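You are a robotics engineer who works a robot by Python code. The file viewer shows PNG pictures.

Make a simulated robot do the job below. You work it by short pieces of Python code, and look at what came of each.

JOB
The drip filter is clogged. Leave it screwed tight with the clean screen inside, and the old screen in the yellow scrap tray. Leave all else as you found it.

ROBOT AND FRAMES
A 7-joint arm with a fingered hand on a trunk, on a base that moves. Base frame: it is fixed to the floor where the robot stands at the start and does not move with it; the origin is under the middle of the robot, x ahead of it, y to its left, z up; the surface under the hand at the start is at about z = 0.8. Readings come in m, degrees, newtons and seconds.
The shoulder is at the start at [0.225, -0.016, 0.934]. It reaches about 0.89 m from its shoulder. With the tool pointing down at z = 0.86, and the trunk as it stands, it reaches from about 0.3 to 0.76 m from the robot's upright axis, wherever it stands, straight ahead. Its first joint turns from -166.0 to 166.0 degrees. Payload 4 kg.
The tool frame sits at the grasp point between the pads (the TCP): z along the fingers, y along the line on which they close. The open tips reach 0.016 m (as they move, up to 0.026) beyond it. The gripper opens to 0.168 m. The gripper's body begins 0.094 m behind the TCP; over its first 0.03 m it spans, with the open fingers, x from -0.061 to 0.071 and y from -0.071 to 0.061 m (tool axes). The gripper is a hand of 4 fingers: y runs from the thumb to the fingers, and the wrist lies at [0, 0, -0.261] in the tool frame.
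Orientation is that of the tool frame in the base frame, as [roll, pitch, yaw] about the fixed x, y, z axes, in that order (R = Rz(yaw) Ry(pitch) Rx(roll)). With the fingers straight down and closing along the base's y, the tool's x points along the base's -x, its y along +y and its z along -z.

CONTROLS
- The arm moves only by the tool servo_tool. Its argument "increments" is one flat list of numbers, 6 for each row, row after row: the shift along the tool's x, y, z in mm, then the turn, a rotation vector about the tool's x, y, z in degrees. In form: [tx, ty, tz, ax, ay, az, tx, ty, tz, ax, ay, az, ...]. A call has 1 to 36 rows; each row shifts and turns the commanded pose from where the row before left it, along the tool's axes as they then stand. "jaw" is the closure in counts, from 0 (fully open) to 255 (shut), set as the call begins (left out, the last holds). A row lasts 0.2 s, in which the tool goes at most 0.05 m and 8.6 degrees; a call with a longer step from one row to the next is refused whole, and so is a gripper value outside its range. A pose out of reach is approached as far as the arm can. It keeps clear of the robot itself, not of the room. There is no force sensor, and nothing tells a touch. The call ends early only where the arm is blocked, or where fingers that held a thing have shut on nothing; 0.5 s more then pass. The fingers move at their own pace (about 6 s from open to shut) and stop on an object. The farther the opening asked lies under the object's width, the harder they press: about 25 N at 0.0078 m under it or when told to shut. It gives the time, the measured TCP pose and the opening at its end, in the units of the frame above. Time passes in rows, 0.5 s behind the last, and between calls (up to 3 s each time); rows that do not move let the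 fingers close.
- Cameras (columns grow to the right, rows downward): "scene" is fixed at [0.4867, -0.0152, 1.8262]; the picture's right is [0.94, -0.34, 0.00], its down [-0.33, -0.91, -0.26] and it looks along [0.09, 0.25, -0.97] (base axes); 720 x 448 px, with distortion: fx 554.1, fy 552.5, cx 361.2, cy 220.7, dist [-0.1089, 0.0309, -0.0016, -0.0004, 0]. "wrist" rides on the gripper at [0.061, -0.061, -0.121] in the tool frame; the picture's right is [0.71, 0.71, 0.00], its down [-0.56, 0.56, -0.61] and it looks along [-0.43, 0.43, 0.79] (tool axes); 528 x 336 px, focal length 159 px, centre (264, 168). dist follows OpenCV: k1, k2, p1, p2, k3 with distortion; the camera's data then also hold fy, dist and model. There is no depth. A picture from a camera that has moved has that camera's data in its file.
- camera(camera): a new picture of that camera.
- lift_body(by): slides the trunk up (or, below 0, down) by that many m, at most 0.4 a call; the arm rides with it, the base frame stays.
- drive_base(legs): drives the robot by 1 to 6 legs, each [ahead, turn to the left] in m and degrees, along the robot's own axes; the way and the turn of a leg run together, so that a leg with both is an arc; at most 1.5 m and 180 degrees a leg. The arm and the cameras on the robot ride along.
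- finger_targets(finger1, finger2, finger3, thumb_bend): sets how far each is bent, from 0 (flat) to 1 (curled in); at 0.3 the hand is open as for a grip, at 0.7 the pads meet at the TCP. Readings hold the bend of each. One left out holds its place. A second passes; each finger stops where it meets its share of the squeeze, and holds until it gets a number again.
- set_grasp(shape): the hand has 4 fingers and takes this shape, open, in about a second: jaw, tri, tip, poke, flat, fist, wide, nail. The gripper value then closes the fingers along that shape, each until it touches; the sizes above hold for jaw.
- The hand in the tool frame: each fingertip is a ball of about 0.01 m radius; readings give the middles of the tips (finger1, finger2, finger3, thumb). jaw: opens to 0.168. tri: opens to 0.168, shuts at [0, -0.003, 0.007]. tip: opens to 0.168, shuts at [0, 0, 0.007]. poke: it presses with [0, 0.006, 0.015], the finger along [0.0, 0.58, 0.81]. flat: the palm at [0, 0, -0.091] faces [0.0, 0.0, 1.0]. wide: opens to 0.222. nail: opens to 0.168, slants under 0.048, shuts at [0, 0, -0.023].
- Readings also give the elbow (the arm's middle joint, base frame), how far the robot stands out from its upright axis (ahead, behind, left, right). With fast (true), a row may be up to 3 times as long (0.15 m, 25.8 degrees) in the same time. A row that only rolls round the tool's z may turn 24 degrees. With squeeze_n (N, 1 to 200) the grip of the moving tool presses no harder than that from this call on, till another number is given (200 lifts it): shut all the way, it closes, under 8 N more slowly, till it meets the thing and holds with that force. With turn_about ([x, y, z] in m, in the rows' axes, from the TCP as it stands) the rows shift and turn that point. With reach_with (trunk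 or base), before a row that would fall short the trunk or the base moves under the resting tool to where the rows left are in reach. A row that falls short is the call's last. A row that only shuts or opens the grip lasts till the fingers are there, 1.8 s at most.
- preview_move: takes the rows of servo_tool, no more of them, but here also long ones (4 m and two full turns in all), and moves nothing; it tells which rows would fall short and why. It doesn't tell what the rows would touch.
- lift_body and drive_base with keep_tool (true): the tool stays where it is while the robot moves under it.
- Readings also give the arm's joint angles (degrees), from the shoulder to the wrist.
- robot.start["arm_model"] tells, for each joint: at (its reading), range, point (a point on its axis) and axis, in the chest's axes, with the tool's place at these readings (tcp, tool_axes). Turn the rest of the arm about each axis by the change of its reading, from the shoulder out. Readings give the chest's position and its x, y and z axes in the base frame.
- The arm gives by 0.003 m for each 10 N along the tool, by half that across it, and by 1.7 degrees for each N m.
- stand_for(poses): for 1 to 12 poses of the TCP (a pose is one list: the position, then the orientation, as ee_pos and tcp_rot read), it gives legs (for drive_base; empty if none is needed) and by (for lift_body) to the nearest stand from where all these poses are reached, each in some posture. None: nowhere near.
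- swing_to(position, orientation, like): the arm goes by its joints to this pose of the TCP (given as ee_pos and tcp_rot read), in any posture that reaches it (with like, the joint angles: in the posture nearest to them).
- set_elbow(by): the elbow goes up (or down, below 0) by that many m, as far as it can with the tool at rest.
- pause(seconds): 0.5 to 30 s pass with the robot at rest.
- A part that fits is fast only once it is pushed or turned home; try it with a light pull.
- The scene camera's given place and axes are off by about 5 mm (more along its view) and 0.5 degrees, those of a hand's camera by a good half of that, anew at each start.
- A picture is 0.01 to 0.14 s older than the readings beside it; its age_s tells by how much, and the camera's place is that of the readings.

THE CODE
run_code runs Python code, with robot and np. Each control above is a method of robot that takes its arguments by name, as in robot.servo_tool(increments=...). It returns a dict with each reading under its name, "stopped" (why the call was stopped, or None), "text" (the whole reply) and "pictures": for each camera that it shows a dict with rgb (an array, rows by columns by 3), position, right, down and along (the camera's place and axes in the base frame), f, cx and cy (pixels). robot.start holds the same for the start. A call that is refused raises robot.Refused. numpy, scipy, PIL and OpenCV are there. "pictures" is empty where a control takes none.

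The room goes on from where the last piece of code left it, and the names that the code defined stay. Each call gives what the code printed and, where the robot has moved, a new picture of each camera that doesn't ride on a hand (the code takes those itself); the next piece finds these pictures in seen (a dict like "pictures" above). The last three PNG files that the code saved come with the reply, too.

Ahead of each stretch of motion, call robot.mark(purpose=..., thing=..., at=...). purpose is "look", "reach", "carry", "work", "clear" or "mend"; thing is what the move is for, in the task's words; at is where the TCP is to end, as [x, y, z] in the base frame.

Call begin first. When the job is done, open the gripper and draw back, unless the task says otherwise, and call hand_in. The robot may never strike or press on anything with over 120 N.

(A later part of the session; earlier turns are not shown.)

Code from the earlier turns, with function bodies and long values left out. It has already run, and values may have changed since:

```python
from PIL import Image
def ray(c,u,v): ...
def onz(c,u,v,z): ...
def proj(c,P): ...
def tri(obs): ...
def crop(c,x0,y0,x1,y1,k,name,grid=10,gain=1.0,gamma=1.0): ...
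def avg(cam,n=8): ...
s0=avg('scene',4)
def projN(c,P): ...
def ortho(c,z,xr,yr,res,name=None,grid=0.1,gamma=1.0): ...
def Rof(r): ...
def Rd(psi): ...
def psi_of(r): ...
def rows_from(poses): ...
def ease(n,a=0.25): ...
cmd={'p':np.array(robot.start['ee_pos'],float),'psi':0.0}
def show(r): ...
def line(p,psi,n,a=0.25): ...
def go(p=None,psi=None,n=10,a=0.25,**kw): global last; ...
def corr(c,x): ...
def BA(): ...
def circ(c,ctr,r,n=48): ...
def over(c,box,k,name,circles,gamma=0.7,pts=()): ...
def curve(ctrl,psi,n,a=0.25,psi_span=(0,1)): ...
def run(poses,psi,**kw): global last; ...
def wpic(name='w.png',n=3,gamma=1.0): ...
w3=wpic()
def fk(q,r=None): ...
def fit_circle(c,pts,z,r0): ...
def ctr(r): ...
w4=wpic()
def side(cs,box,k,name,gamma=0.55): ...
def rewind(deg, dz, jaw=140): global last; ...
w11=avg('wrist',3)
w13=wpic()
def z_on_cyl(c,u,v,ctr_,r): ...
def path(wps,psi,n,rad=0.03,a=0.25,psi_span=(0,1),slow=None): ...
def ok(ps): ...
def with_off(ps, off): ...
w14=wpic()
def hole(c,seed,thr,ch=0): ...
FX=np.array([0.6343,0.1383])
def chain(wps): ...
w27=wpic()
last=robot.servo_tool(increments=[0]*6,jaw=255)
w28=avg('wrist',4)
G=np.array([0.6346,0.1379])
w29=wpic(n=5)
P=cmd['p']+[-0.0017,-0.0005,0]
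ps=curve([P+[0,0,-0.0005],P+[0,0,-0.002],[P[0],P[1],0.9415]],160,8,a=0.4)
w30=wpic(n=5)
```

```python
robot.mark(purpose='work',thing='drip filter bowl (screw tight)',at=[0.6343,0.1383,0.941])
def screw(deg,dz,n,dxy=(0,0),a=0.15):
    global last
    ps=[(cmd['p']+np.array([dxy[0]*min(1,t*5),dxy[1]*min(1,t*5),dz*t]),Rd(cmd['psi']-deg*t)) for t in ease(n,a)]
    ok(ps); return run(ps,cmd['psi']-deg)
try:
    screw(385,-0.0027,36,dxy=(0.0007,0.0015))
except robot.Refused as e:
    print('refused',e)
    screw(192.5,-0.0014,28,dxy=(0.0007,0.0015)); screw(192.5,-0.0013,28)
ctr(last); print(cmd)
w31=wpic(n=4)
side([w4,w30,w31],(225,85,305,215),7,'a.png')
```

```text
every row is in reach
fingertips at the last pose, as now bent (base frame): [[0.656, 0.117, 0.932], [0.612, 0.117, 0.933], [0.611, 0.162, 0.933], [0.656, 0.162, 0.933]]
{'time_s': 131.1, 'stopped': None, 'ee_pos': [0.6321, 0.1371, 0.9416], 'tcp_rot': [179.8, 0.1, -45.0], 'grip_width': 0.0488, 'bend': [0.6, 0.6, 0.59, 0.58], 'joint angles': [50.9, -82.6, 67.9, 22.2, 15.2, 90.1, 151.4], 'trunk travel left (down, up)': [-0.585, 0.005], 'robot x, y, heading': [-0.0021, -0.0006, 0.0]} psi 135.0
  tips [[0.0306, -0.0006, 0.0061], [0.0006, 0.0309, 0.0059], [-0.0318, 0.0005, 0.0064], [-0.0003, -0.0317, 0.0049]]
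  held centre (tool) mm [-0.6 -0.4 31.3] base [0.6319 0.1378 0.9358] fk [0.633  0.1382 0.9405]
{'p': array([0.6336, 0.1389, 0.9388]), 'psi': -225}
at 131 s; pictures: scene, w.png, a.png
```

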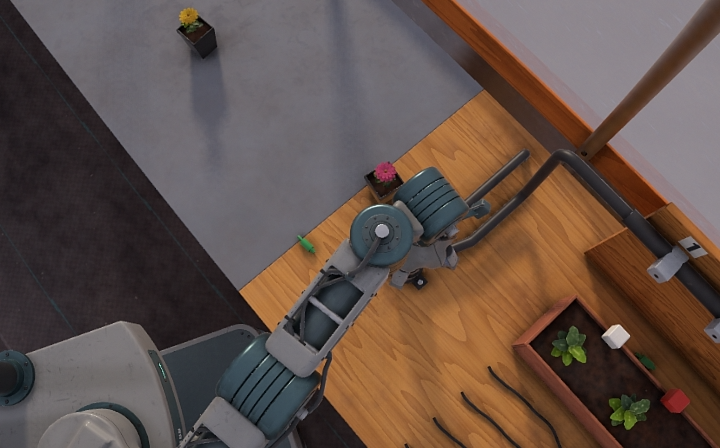

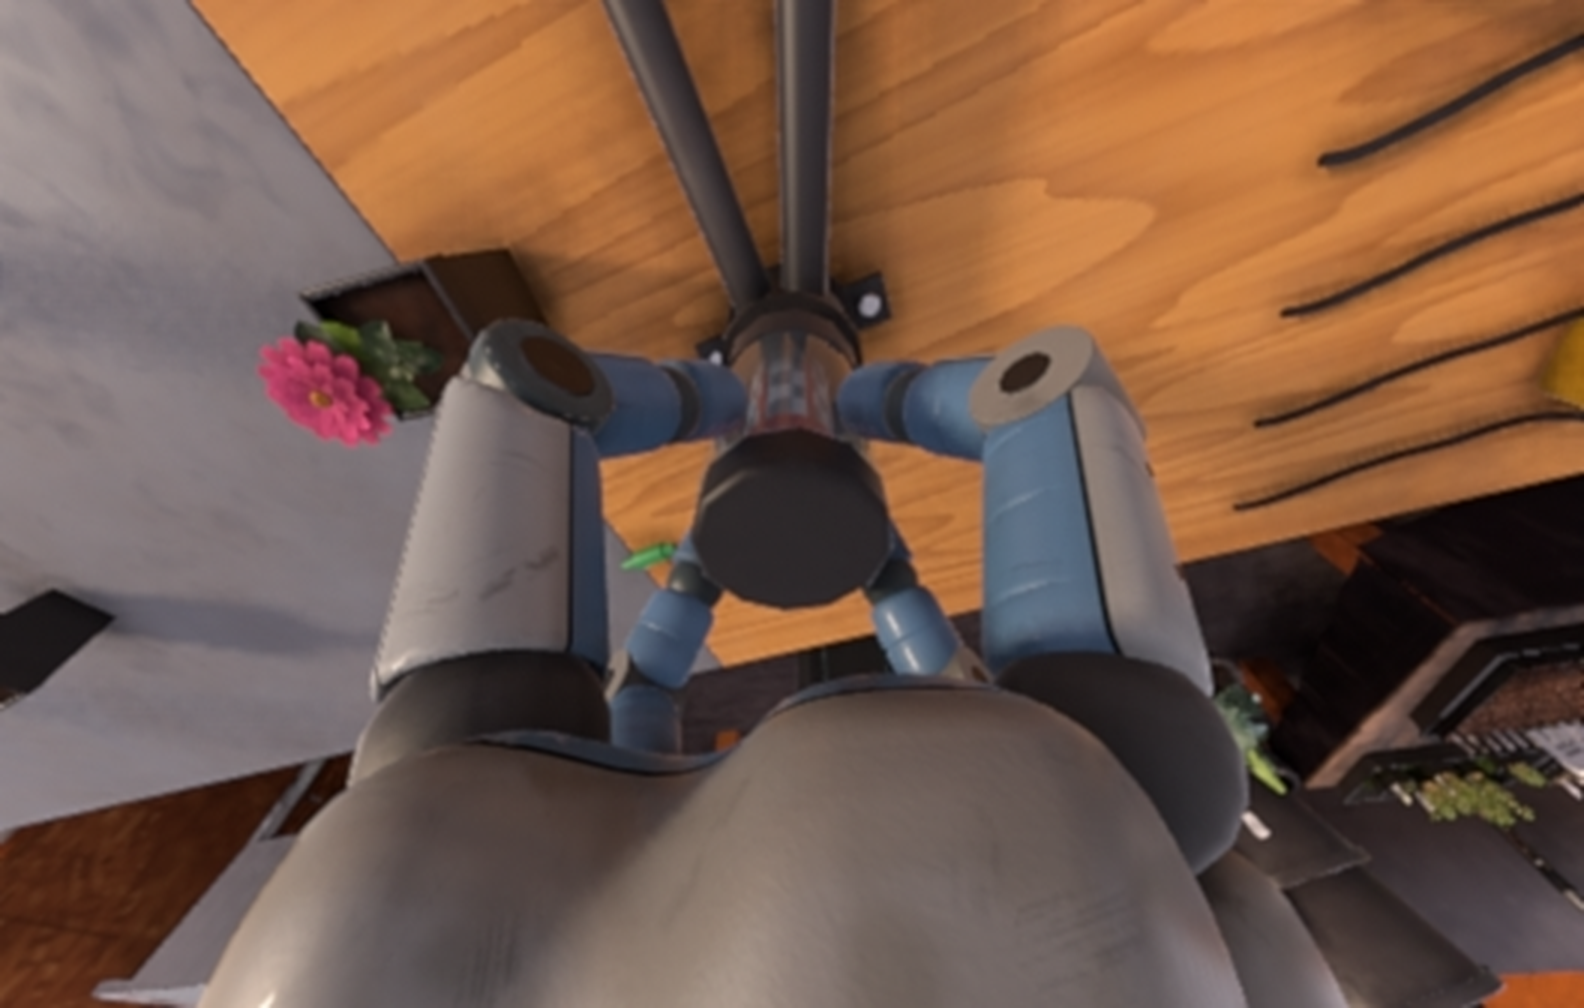

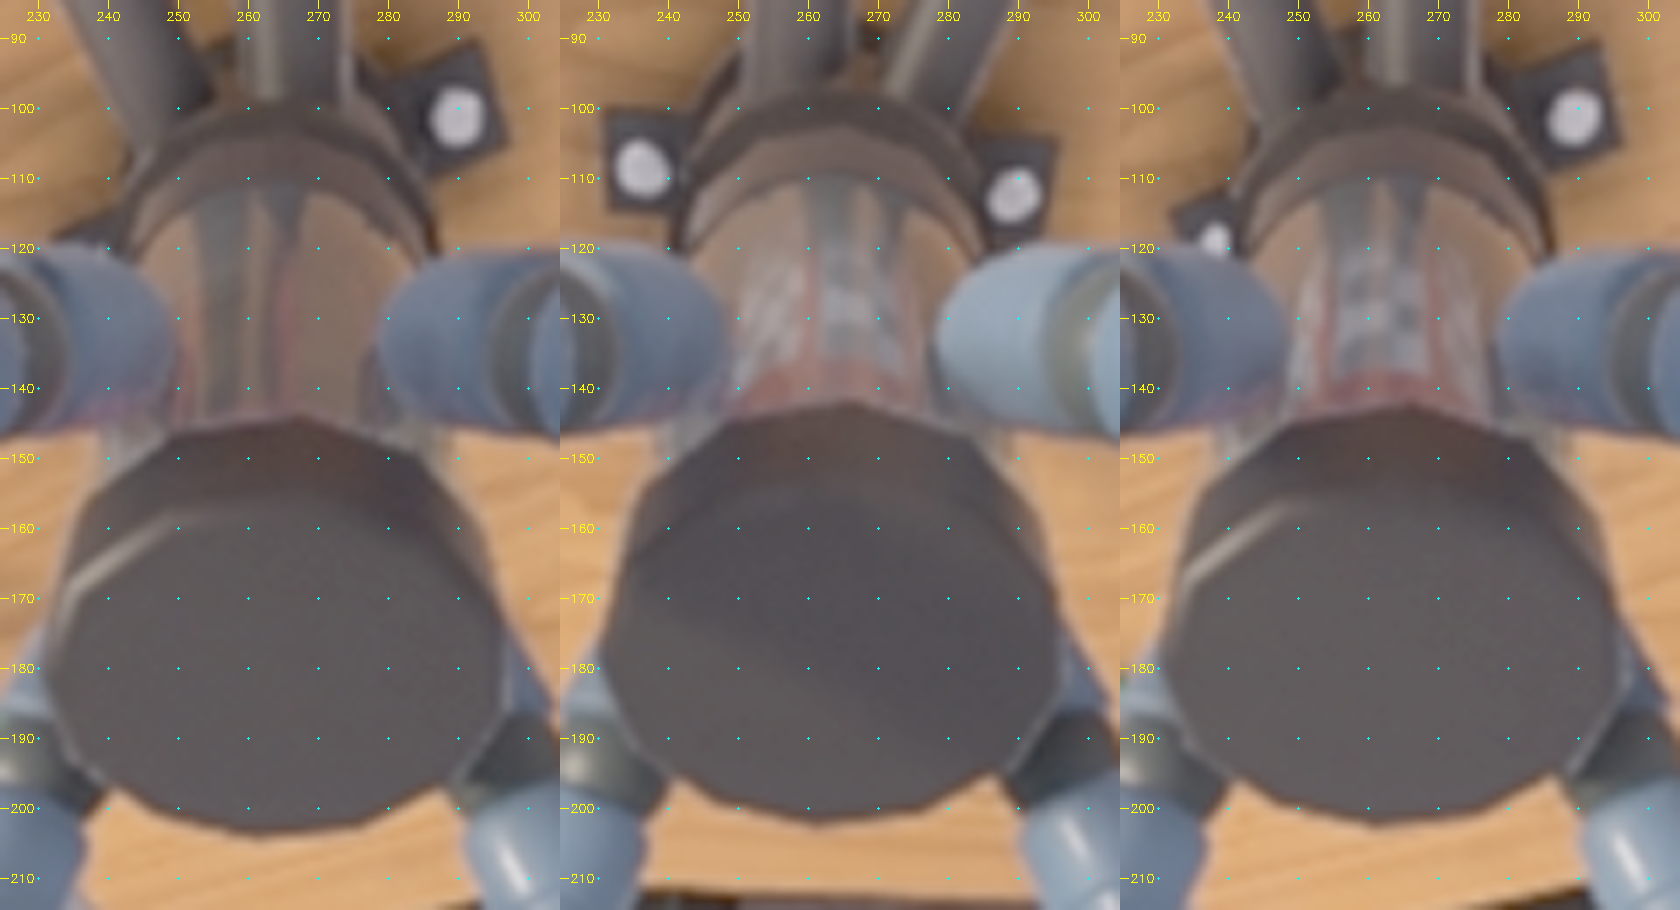

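```python
total=385
robot.mark(purpose='reach',thing='drip filter bowl (new grip)',at=[0.6343,0.1383,0.9395])
try: rewind(-390,0.0006); st=390
except AssertionError as e:
    print(e); rewind(-360,0.0006); st=360
print(fk(last['joint angles'],last)[0])
w32=avg('wrist',3)
side([w3,w27,w32],(225,85,305,215),7,'a.png')
```

```text
{'time_s': 137.3, 'stopped': None, 'ee_pos': [0.6333, 0.1396, 0.9397], 'tcp_rot': [-179.9, 0.1, -14.6], 'grip_width': 0.0765, 'bend': [0.52, 0.52, 0.52, 0.52], 'joint angles': [37.3, -57.9, 68.4, 21.7, -66.6, 89.9, -168.2], 'trunk travel left (down, up)': [-0.585, 0.005], 'robot x, y, heading': [-0.0021, -0.0006, 0.0]} psi 165.4
  tips [[0.0477, 0.0002, 0.0066], [0.0004, 0.0479, 0.0071], [-0.0477, 0.0002, 0.0059], [-0.0004, -0.0469, 0.0063]]
[0.63453342 0.1388548  0.93863529]
at 137 s; pictures: scene, a.png
```

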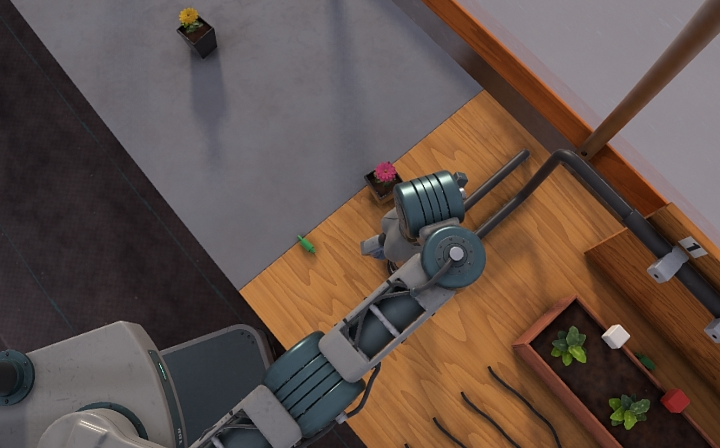

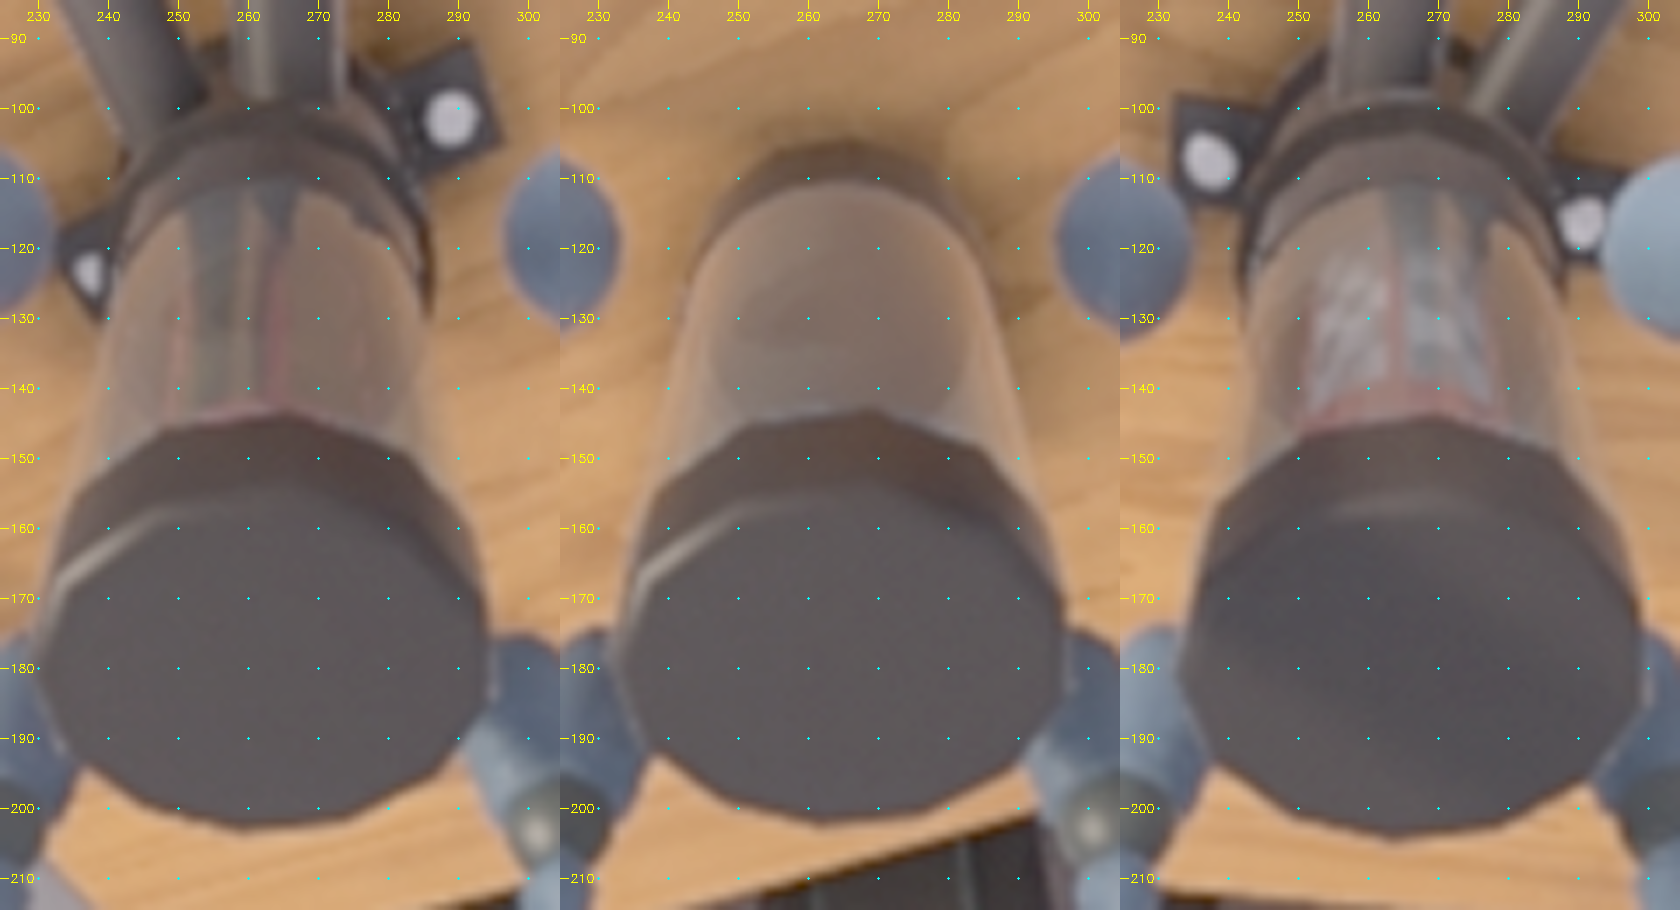

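```python
go(cmd['p']+[0.0004,-0.0008,0],None,7,jaw=255); ctr(last)
assert 0.044<last['grip_width']<0.052
w33=avg('wrist',3)
robot.mark(purpose='work',thing='drip filter bowl (screw tight)',at=[0.6343,0.1383,0.936])
screw(390,-0.004,36); total+=390; ctr(last); print(cmd,total)
assert last['stopped'] is None
w34=avg('wrist',3)
robot.mark(purpose='reach',thing='drip filter bowl (new grip)',at=[0.6343,0.1383,0.936])
rewind(-390,0.0007)
last=robot.servo_tool(increments=[0]*6,jaw=255); show(last); ctr(last)
w35=avg('wrist',3)
side([w33,w34,w35],(225,85,305,215),7,'a.png')
```

```text
{'time_s': 140.2, 'stopped': None, 'ee_pos': [0.6341, 0.1373, 0.9386], 'tcp_rot': [180.0, 0.2, -14.7], 'grip_width': 0.0485, 'bend': [0.59, 0.59, 0.6, 0.59], 'joint angles': [37.4, -57.9, 68.5, 21.8, -66.6, 89.9, -168.1], 'trunk travel left (down, up)': [-0.585, 0.005], 'robot x, y, heading': [-0.0021, -0.0006, 0.0]} psi 165.3
  tips [[0.0328, -0.0005, 0.0067], [-0.0005, 0.0328, 0.0057], [-0.0311, 0.0005, 0.0058], [0.0002, -0.0311, 0.0065]]
  held centre (tool) mm [ 0.9  0.9 32. ] base [0.6347 0.1363 0.9324] fk [0.6341 0.1381 0.9373]
every row is in reach
fingertips at the last pose, as now bent (base frame): [[0.658, 0.115, 0.93], [0.611, 0.115, 0.93], [0.612, 0.16, 0.93], [0.656, 0.16, 0.93]]
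{'time_s': 148.7, 'stopped': None, 'ee_pos': [0.6343, 0.1387, 0.9344], 'tcp_rot': [-179.8, 0.1, -44.8], 'grip_width': 0.0486, 'bend': [0.59, 0.59, 0.6, 0.59], 'joint angles': [51.2, -83.4, 69.8, 19.6, 18.2, 90.6, 148.7], 'trunk travel left (down, up)': [-0.585, 0.005], 'robot x, y, heading': [-0.0021, -0.0006, 0.0]} psi 135.2
  tips [[0.0328, -0.0005, 0.0067], [-0.0005, 0.0328, 0.0057], [-0.0311, 0.0005, 0.0058], [0.0002, -0.0311, 0.0065]]
  held centre (tool) mm [ 0.9  0.9 32. ] base [0.6343 0.1375 0.9282] fk [0.6333 0.1403 0.9359]
{'p': array([0.634 , 0.1381, 0.9354]), 'psi': -225} 775
{'time_s': 155.2, 'stopped': None, 'ee_pos': [0.6332, 0.1387, 0.937], 'tcp_rot': [180.0, 0.0, -15.0], 'grip_width': 0.0762, 'bend': [0.52, 0.52, 0.52, 0.52], 'joint angles': [36.6, -56.8, 69.8, 20.1, -70.3, 90.1, -164.4], 'trunk travel left (down, up)': [-0.585, 0.005], 'robot x, y, heading': [-0.0021, -0.0006, 0.0]} psi 165.0
  tips [[0.0462, -0.0001, 0.0068], [0.0004, 0.0471, 0.006], [-0.0462, 0.0007, 0.006], [0.0004, -0.0473, 0.0076]]
{'time_s': 157.2, 'stopped': None, 'ee_pos': [0.6336, 0.1385, 0.9371], 'tcp_rot': [179.9, -0.1, -15.2], 'grip_width': 0.0497, 'bend': [0.59, 0.59, 0.6, 0.58], 'joint angles': [36.6, -56.8, 70.0, 20.0, -70.3, 90.1, -164.3], 'trunk travel left (down, up)': [-0.589, 0.001], 'robot x, y, heading': [-0.0021, -0.0006, 0.0]} psi 164.8
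  tips [[0.0324, 0.0, 0.0062], [0.0004, 0.0326, 0.006], [-0.0311, 0.0, 0.0057], [0.0004, -0.0312, 0.0047]]
  held centre (tool) mm [ 0.6  0.7 31.8] base [0.634  0.1376 0.9315] fk [0.6333 0.138  0.9357]
at 157 s; pictures: scene, a.png
```

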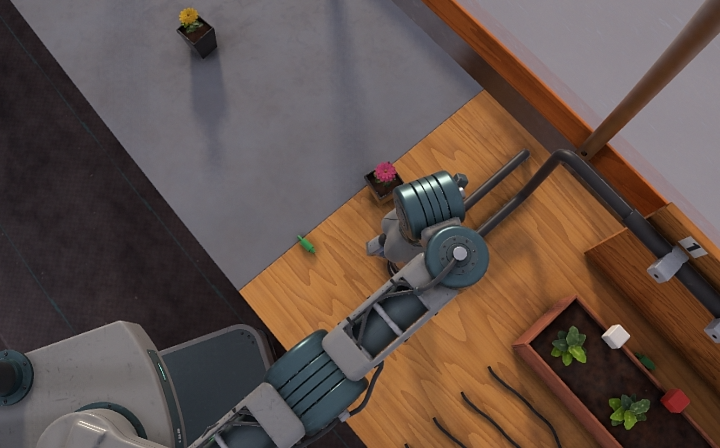

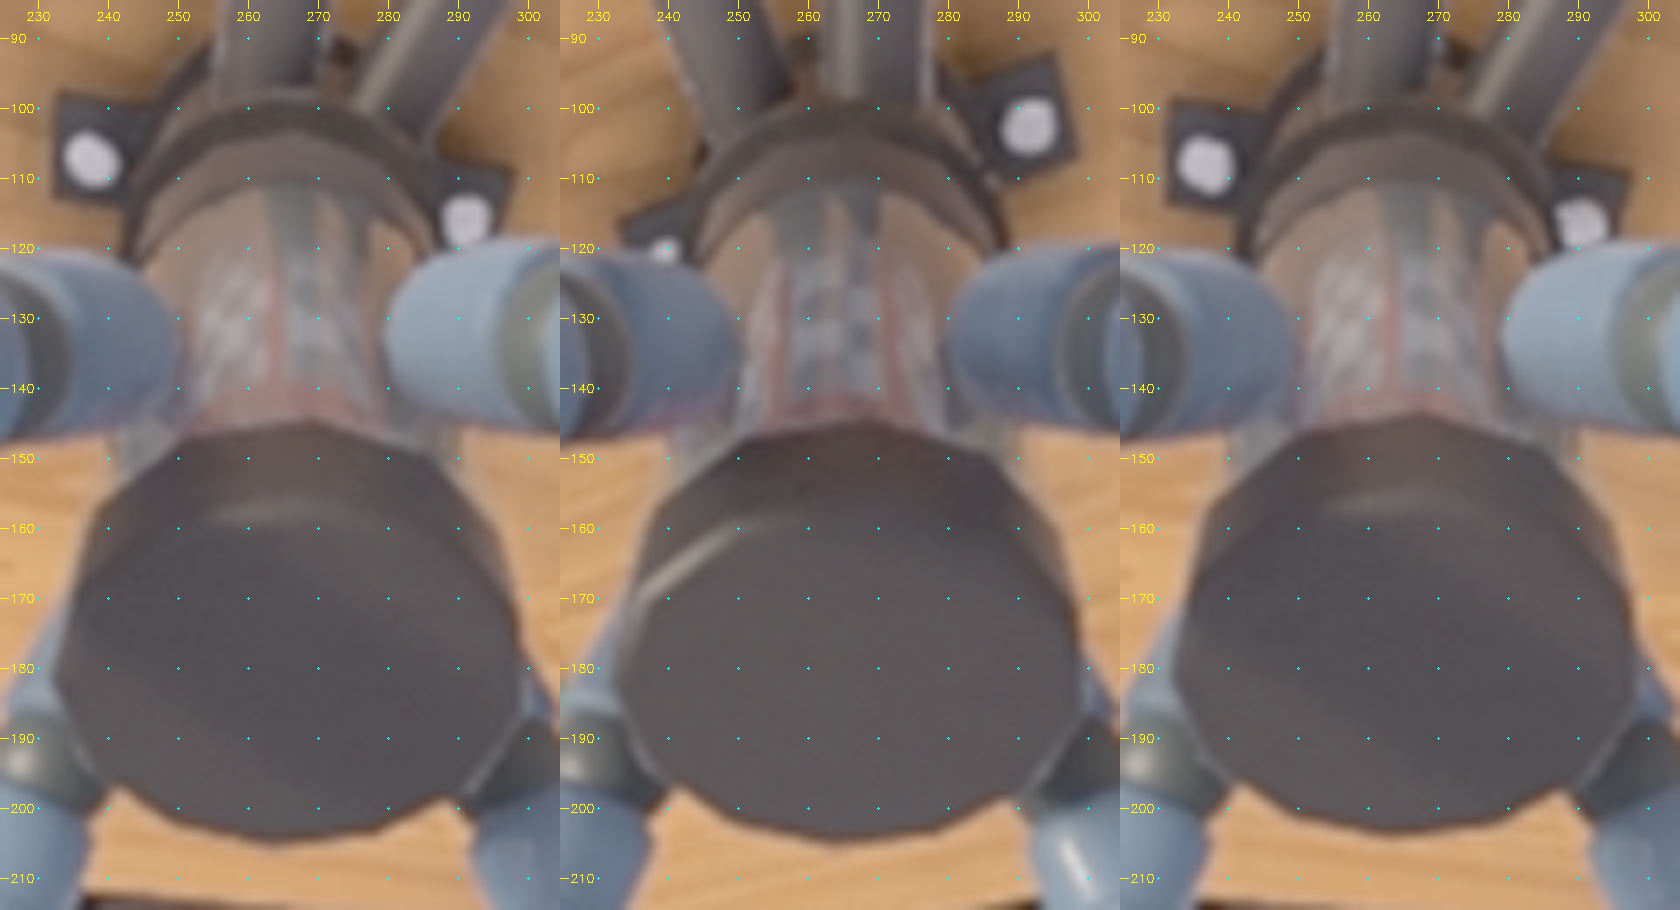

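```python
robot.mark(purpose='work',thing='drip filter bowl (screw tight)',at=[0.6343,0.1383,0.9335])
screw(280,-0.003,32,a=0.22); total+=280; ctr(last); print(cmd,total)
w36=wpic()
side([w35,w36],(215,75,315,215),8,'a.png')
```

```text
every row is in reach
fingertips at the last pose, as now bent (base frame): [[0.648, 0.167, 0.927], [0.664, 0.125, 0.927], [0.621, 0.11, 0.928], [0.606, 0.152, 0.929]]
{'time_s': 164.1, 'stopped': None, 'ee_pos': [0.6342, 0.1375, 0.9345], 'tcp_rot': [179.8, 0.2, 65.3], 'grip_width': 0.0493, 'bend': [0.6, 0.59, 0.6, 0.59], 'joint angles': [52.9, -81.4, 71.3, 17.7, -9.6, 91.0, 62.9], 'trunk travel left (down, up)': [-0.589, 0.001], 'robot x, y, heading': [-0.0021, -0.0006, 0.0]} psi -114.7
  tips [[0.0317, 0.0002, 0.0046], [0.0004, 0.0326, 0.006], [-0.0318, -0.0002, 0.0055], [0.0, -0.0307, 0.0067]]
  held centre (tool) mm [-0.1  0.9 31.7] base [0.635  0.137  0.9288] fk [0.6316 0.1365 0.934 ]
{'p': array([0.634 , 0.1381, 0.9331]), 'psi': -115} 1055
at 164 s; pictures: scene, w.png, a.png
```

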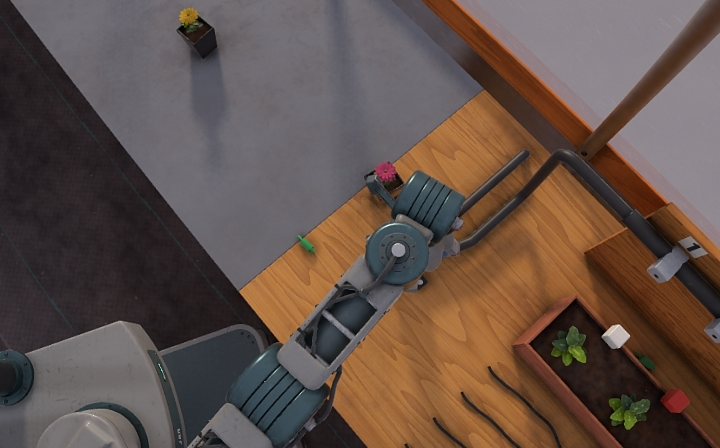

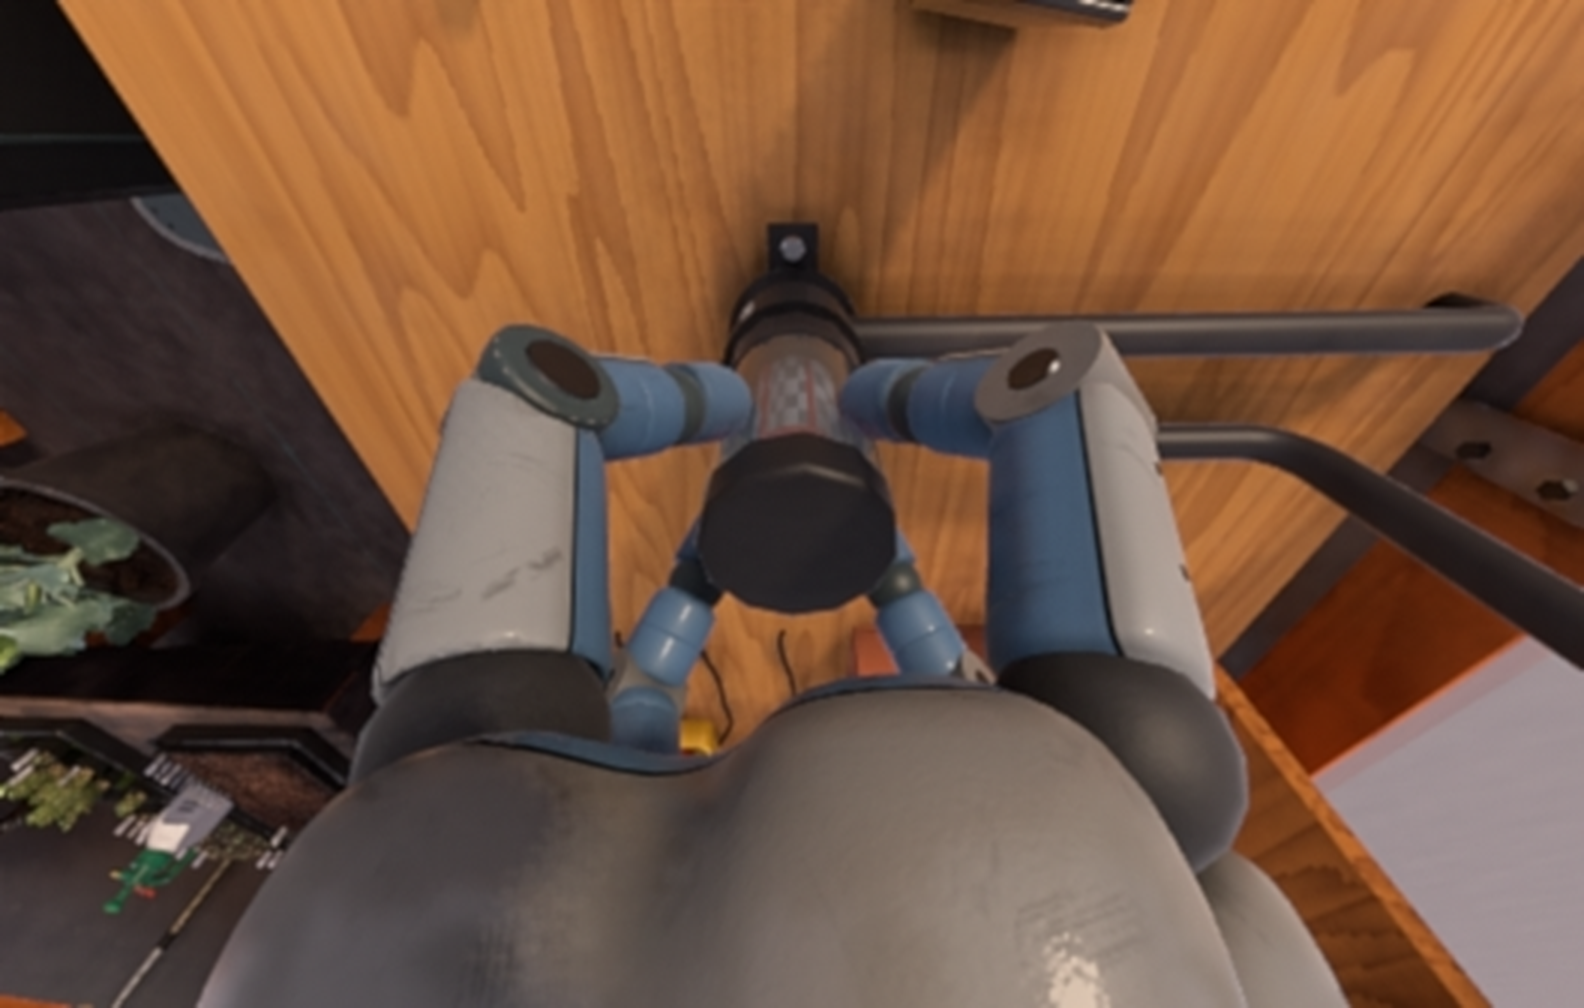

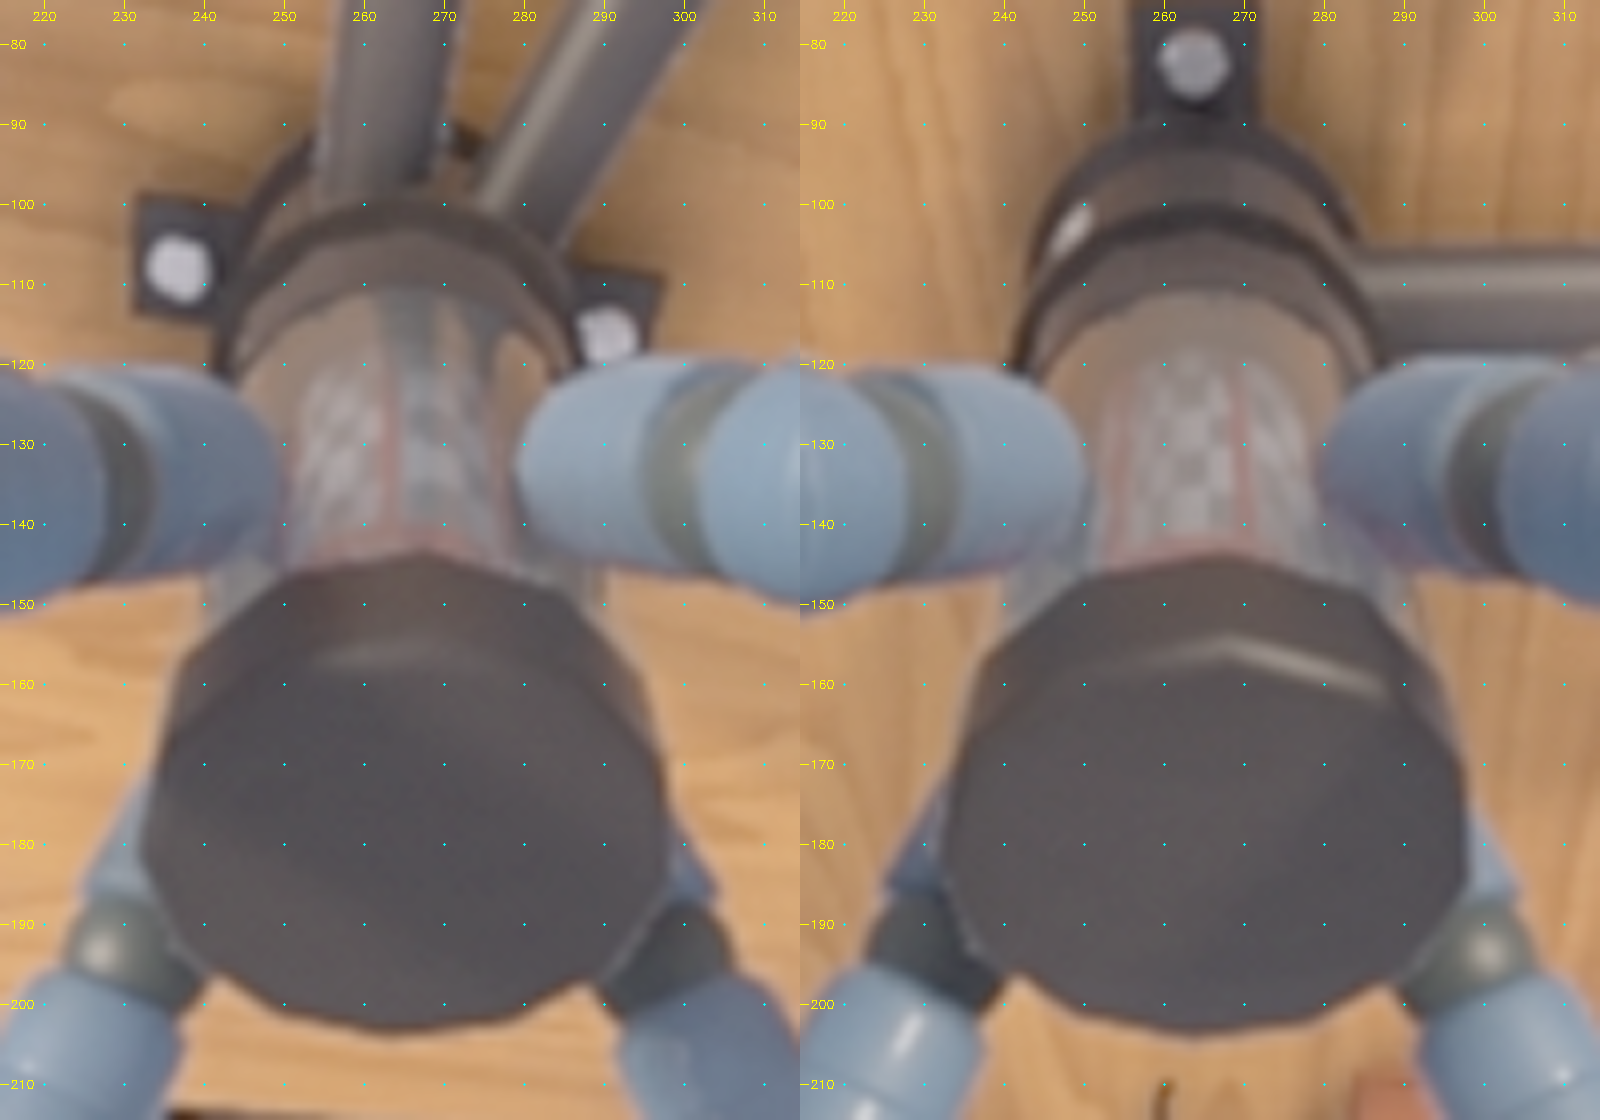

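```python
screw(40,-0.0002,10,a=0.3); total+=40; ctr(last); print(cmd,total)
w37=wpic()
side([w36,w37],(215,75,315,215),8,'a.png')
```

```text
every row is in reach
fingertips at the last pose, as now bent (base frame): [[0.663, 0.152, 0.928], [0.648, 0.109, 0.927], [0.605, 0.125, 0.928], [0.621, 0.167, 0.928]]
{'time_s': 166.5, 'stopped': None, 'ee_pos': [0.633, 0.1391, 0.9349], 'tcp_rot': [-179.9, 0.1, 29.7], 'grip_width': 0.0493, 'bend': [0.6, 0.59, 0.6, 0.59], 'joint angles': [52.5, -81.2, 69.7, 20.9, -7.1, 89.5, 96.2], 'trunk travel left (down, up)': [-0.589, 0.001], 'robot x, y, heading': [-0.0021, -0.0006, 0.0]} psi -150.3
  tips [[0.0317, 0.0002, 0.0046], [0.0004, 0.0326, 0.006], [-0.0318, -0.0002, 0.0055], [0.0, -0.0307, 0.0067]]
  held centre (tool) mm [-0.1  0.9 31.7] base [0.6334 0.1383 0.9292] fk [0.634  0.1374 0.9352]
{'p': array([0.634 , 0.1381, 0.9329]), 'psi': -155} 1095
at 166 s; pictures: scene, w.png, a.png
```

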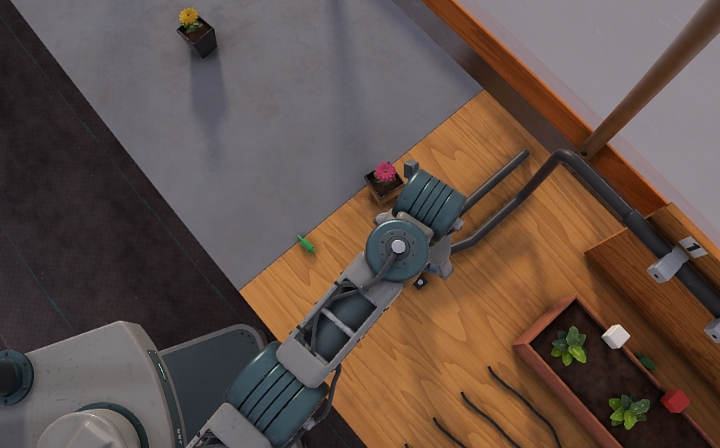

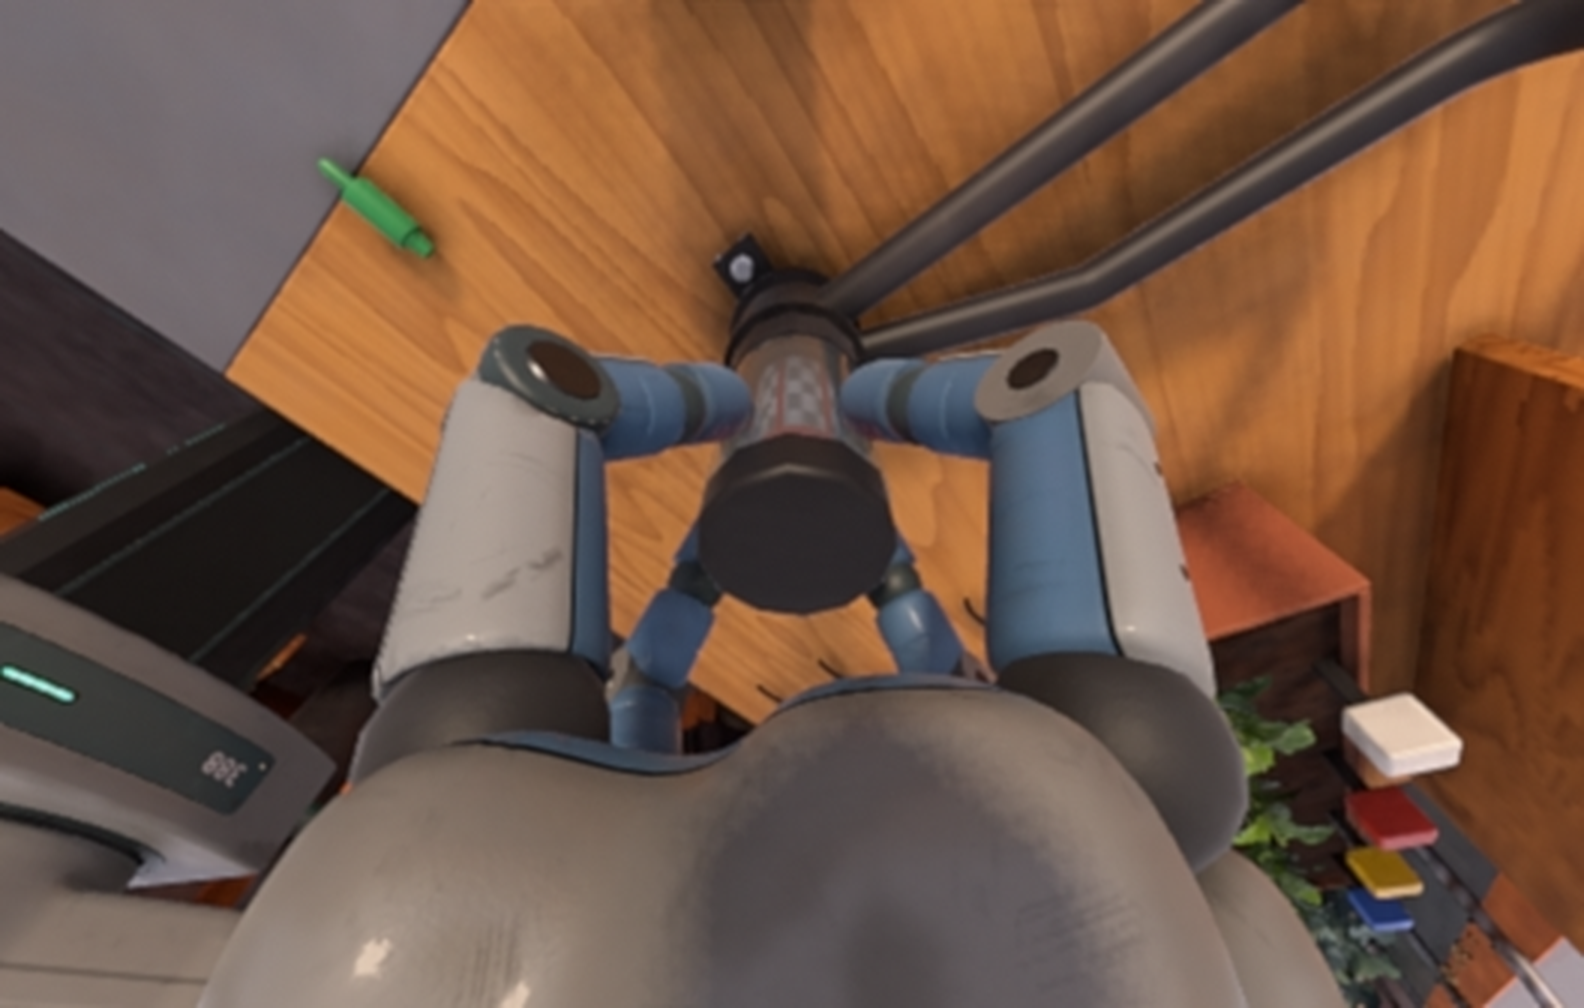

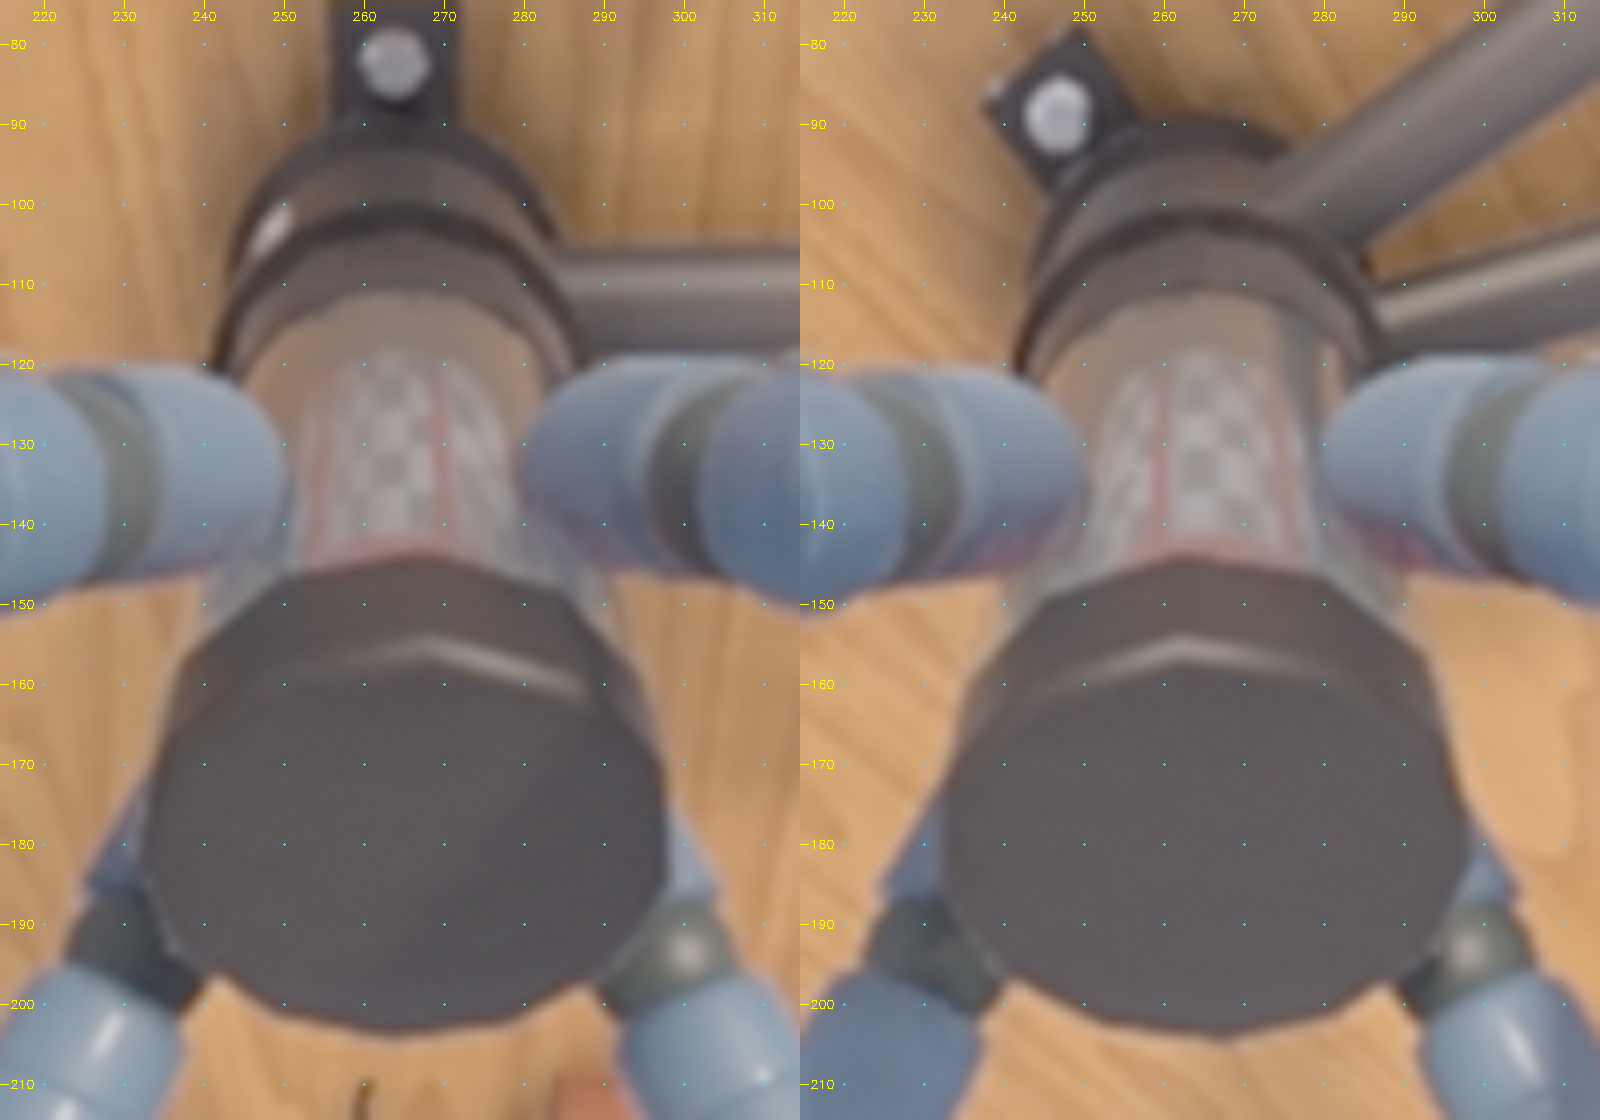

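```python
robot.mark(purpose='clear',thing='drip filter bowl',at=[0.45,0.10,1.05])
P=cmd['p'].copy()
ps=path([[P[0],P[1],1.045],[0.45,0.10,1.05]],-110,19,rad=[(0.055,0.1)],a=0.35,psi_span=(0.25,1))
ps=[ps[0]]*4+ps
ok(ps); run(ps,-110,jaw=0)
w38=wpic(); s38=avg('scene',4)
side([s0,s38],(375,222,440,295),12,'a.png',gamma=0.7)
dif=np.abs(s38['rgb'].astype(int)-s0['rgb'].astype(int)).clip(0,85).astype(np.uint8)*3
Image.fromarray(dif).resize((1440,896)).save('b.png')
```

```text
len 0.274 max step 19.3 mm 4.2 deg
every row is in reach
fingertips at the last pose, as now bent (base frame): [[0.461, 0.13, 1.046], [0.481, 0.089, 1.045], [0.439, 0.07, 1.045], [0.421, 0.111, 1.045]]
{'time_s': 172.7, 'stopped': None, 'ee_pos': [0.4504, 0.1003, 1.0509], 'tcp_rot': [-180.0, -0.1, 70.0], 'grip_width': 0.1671, 'bend': [0.3, 0.3, 0.3, 0.29], 'joint angles': [90.8, -119.3, 41.9, 48.1, -38.9, 89.9, 87.4], 'trunk travel left (down, up)': [-0.589, 0.001], 'robot x, y, heading': [-0.0021, -0.0006, 0.0]} psi -110.0
  tips [[0.0938, -0.0003, 0.0069], [0.0001, 0.0938, 0.0073], [-0.0944, 0.0004, 0.0057], [-0.0003, -0.0931, 0.0059]]
at 173 s; pictures: scene, w.png, a.png, b.png
```

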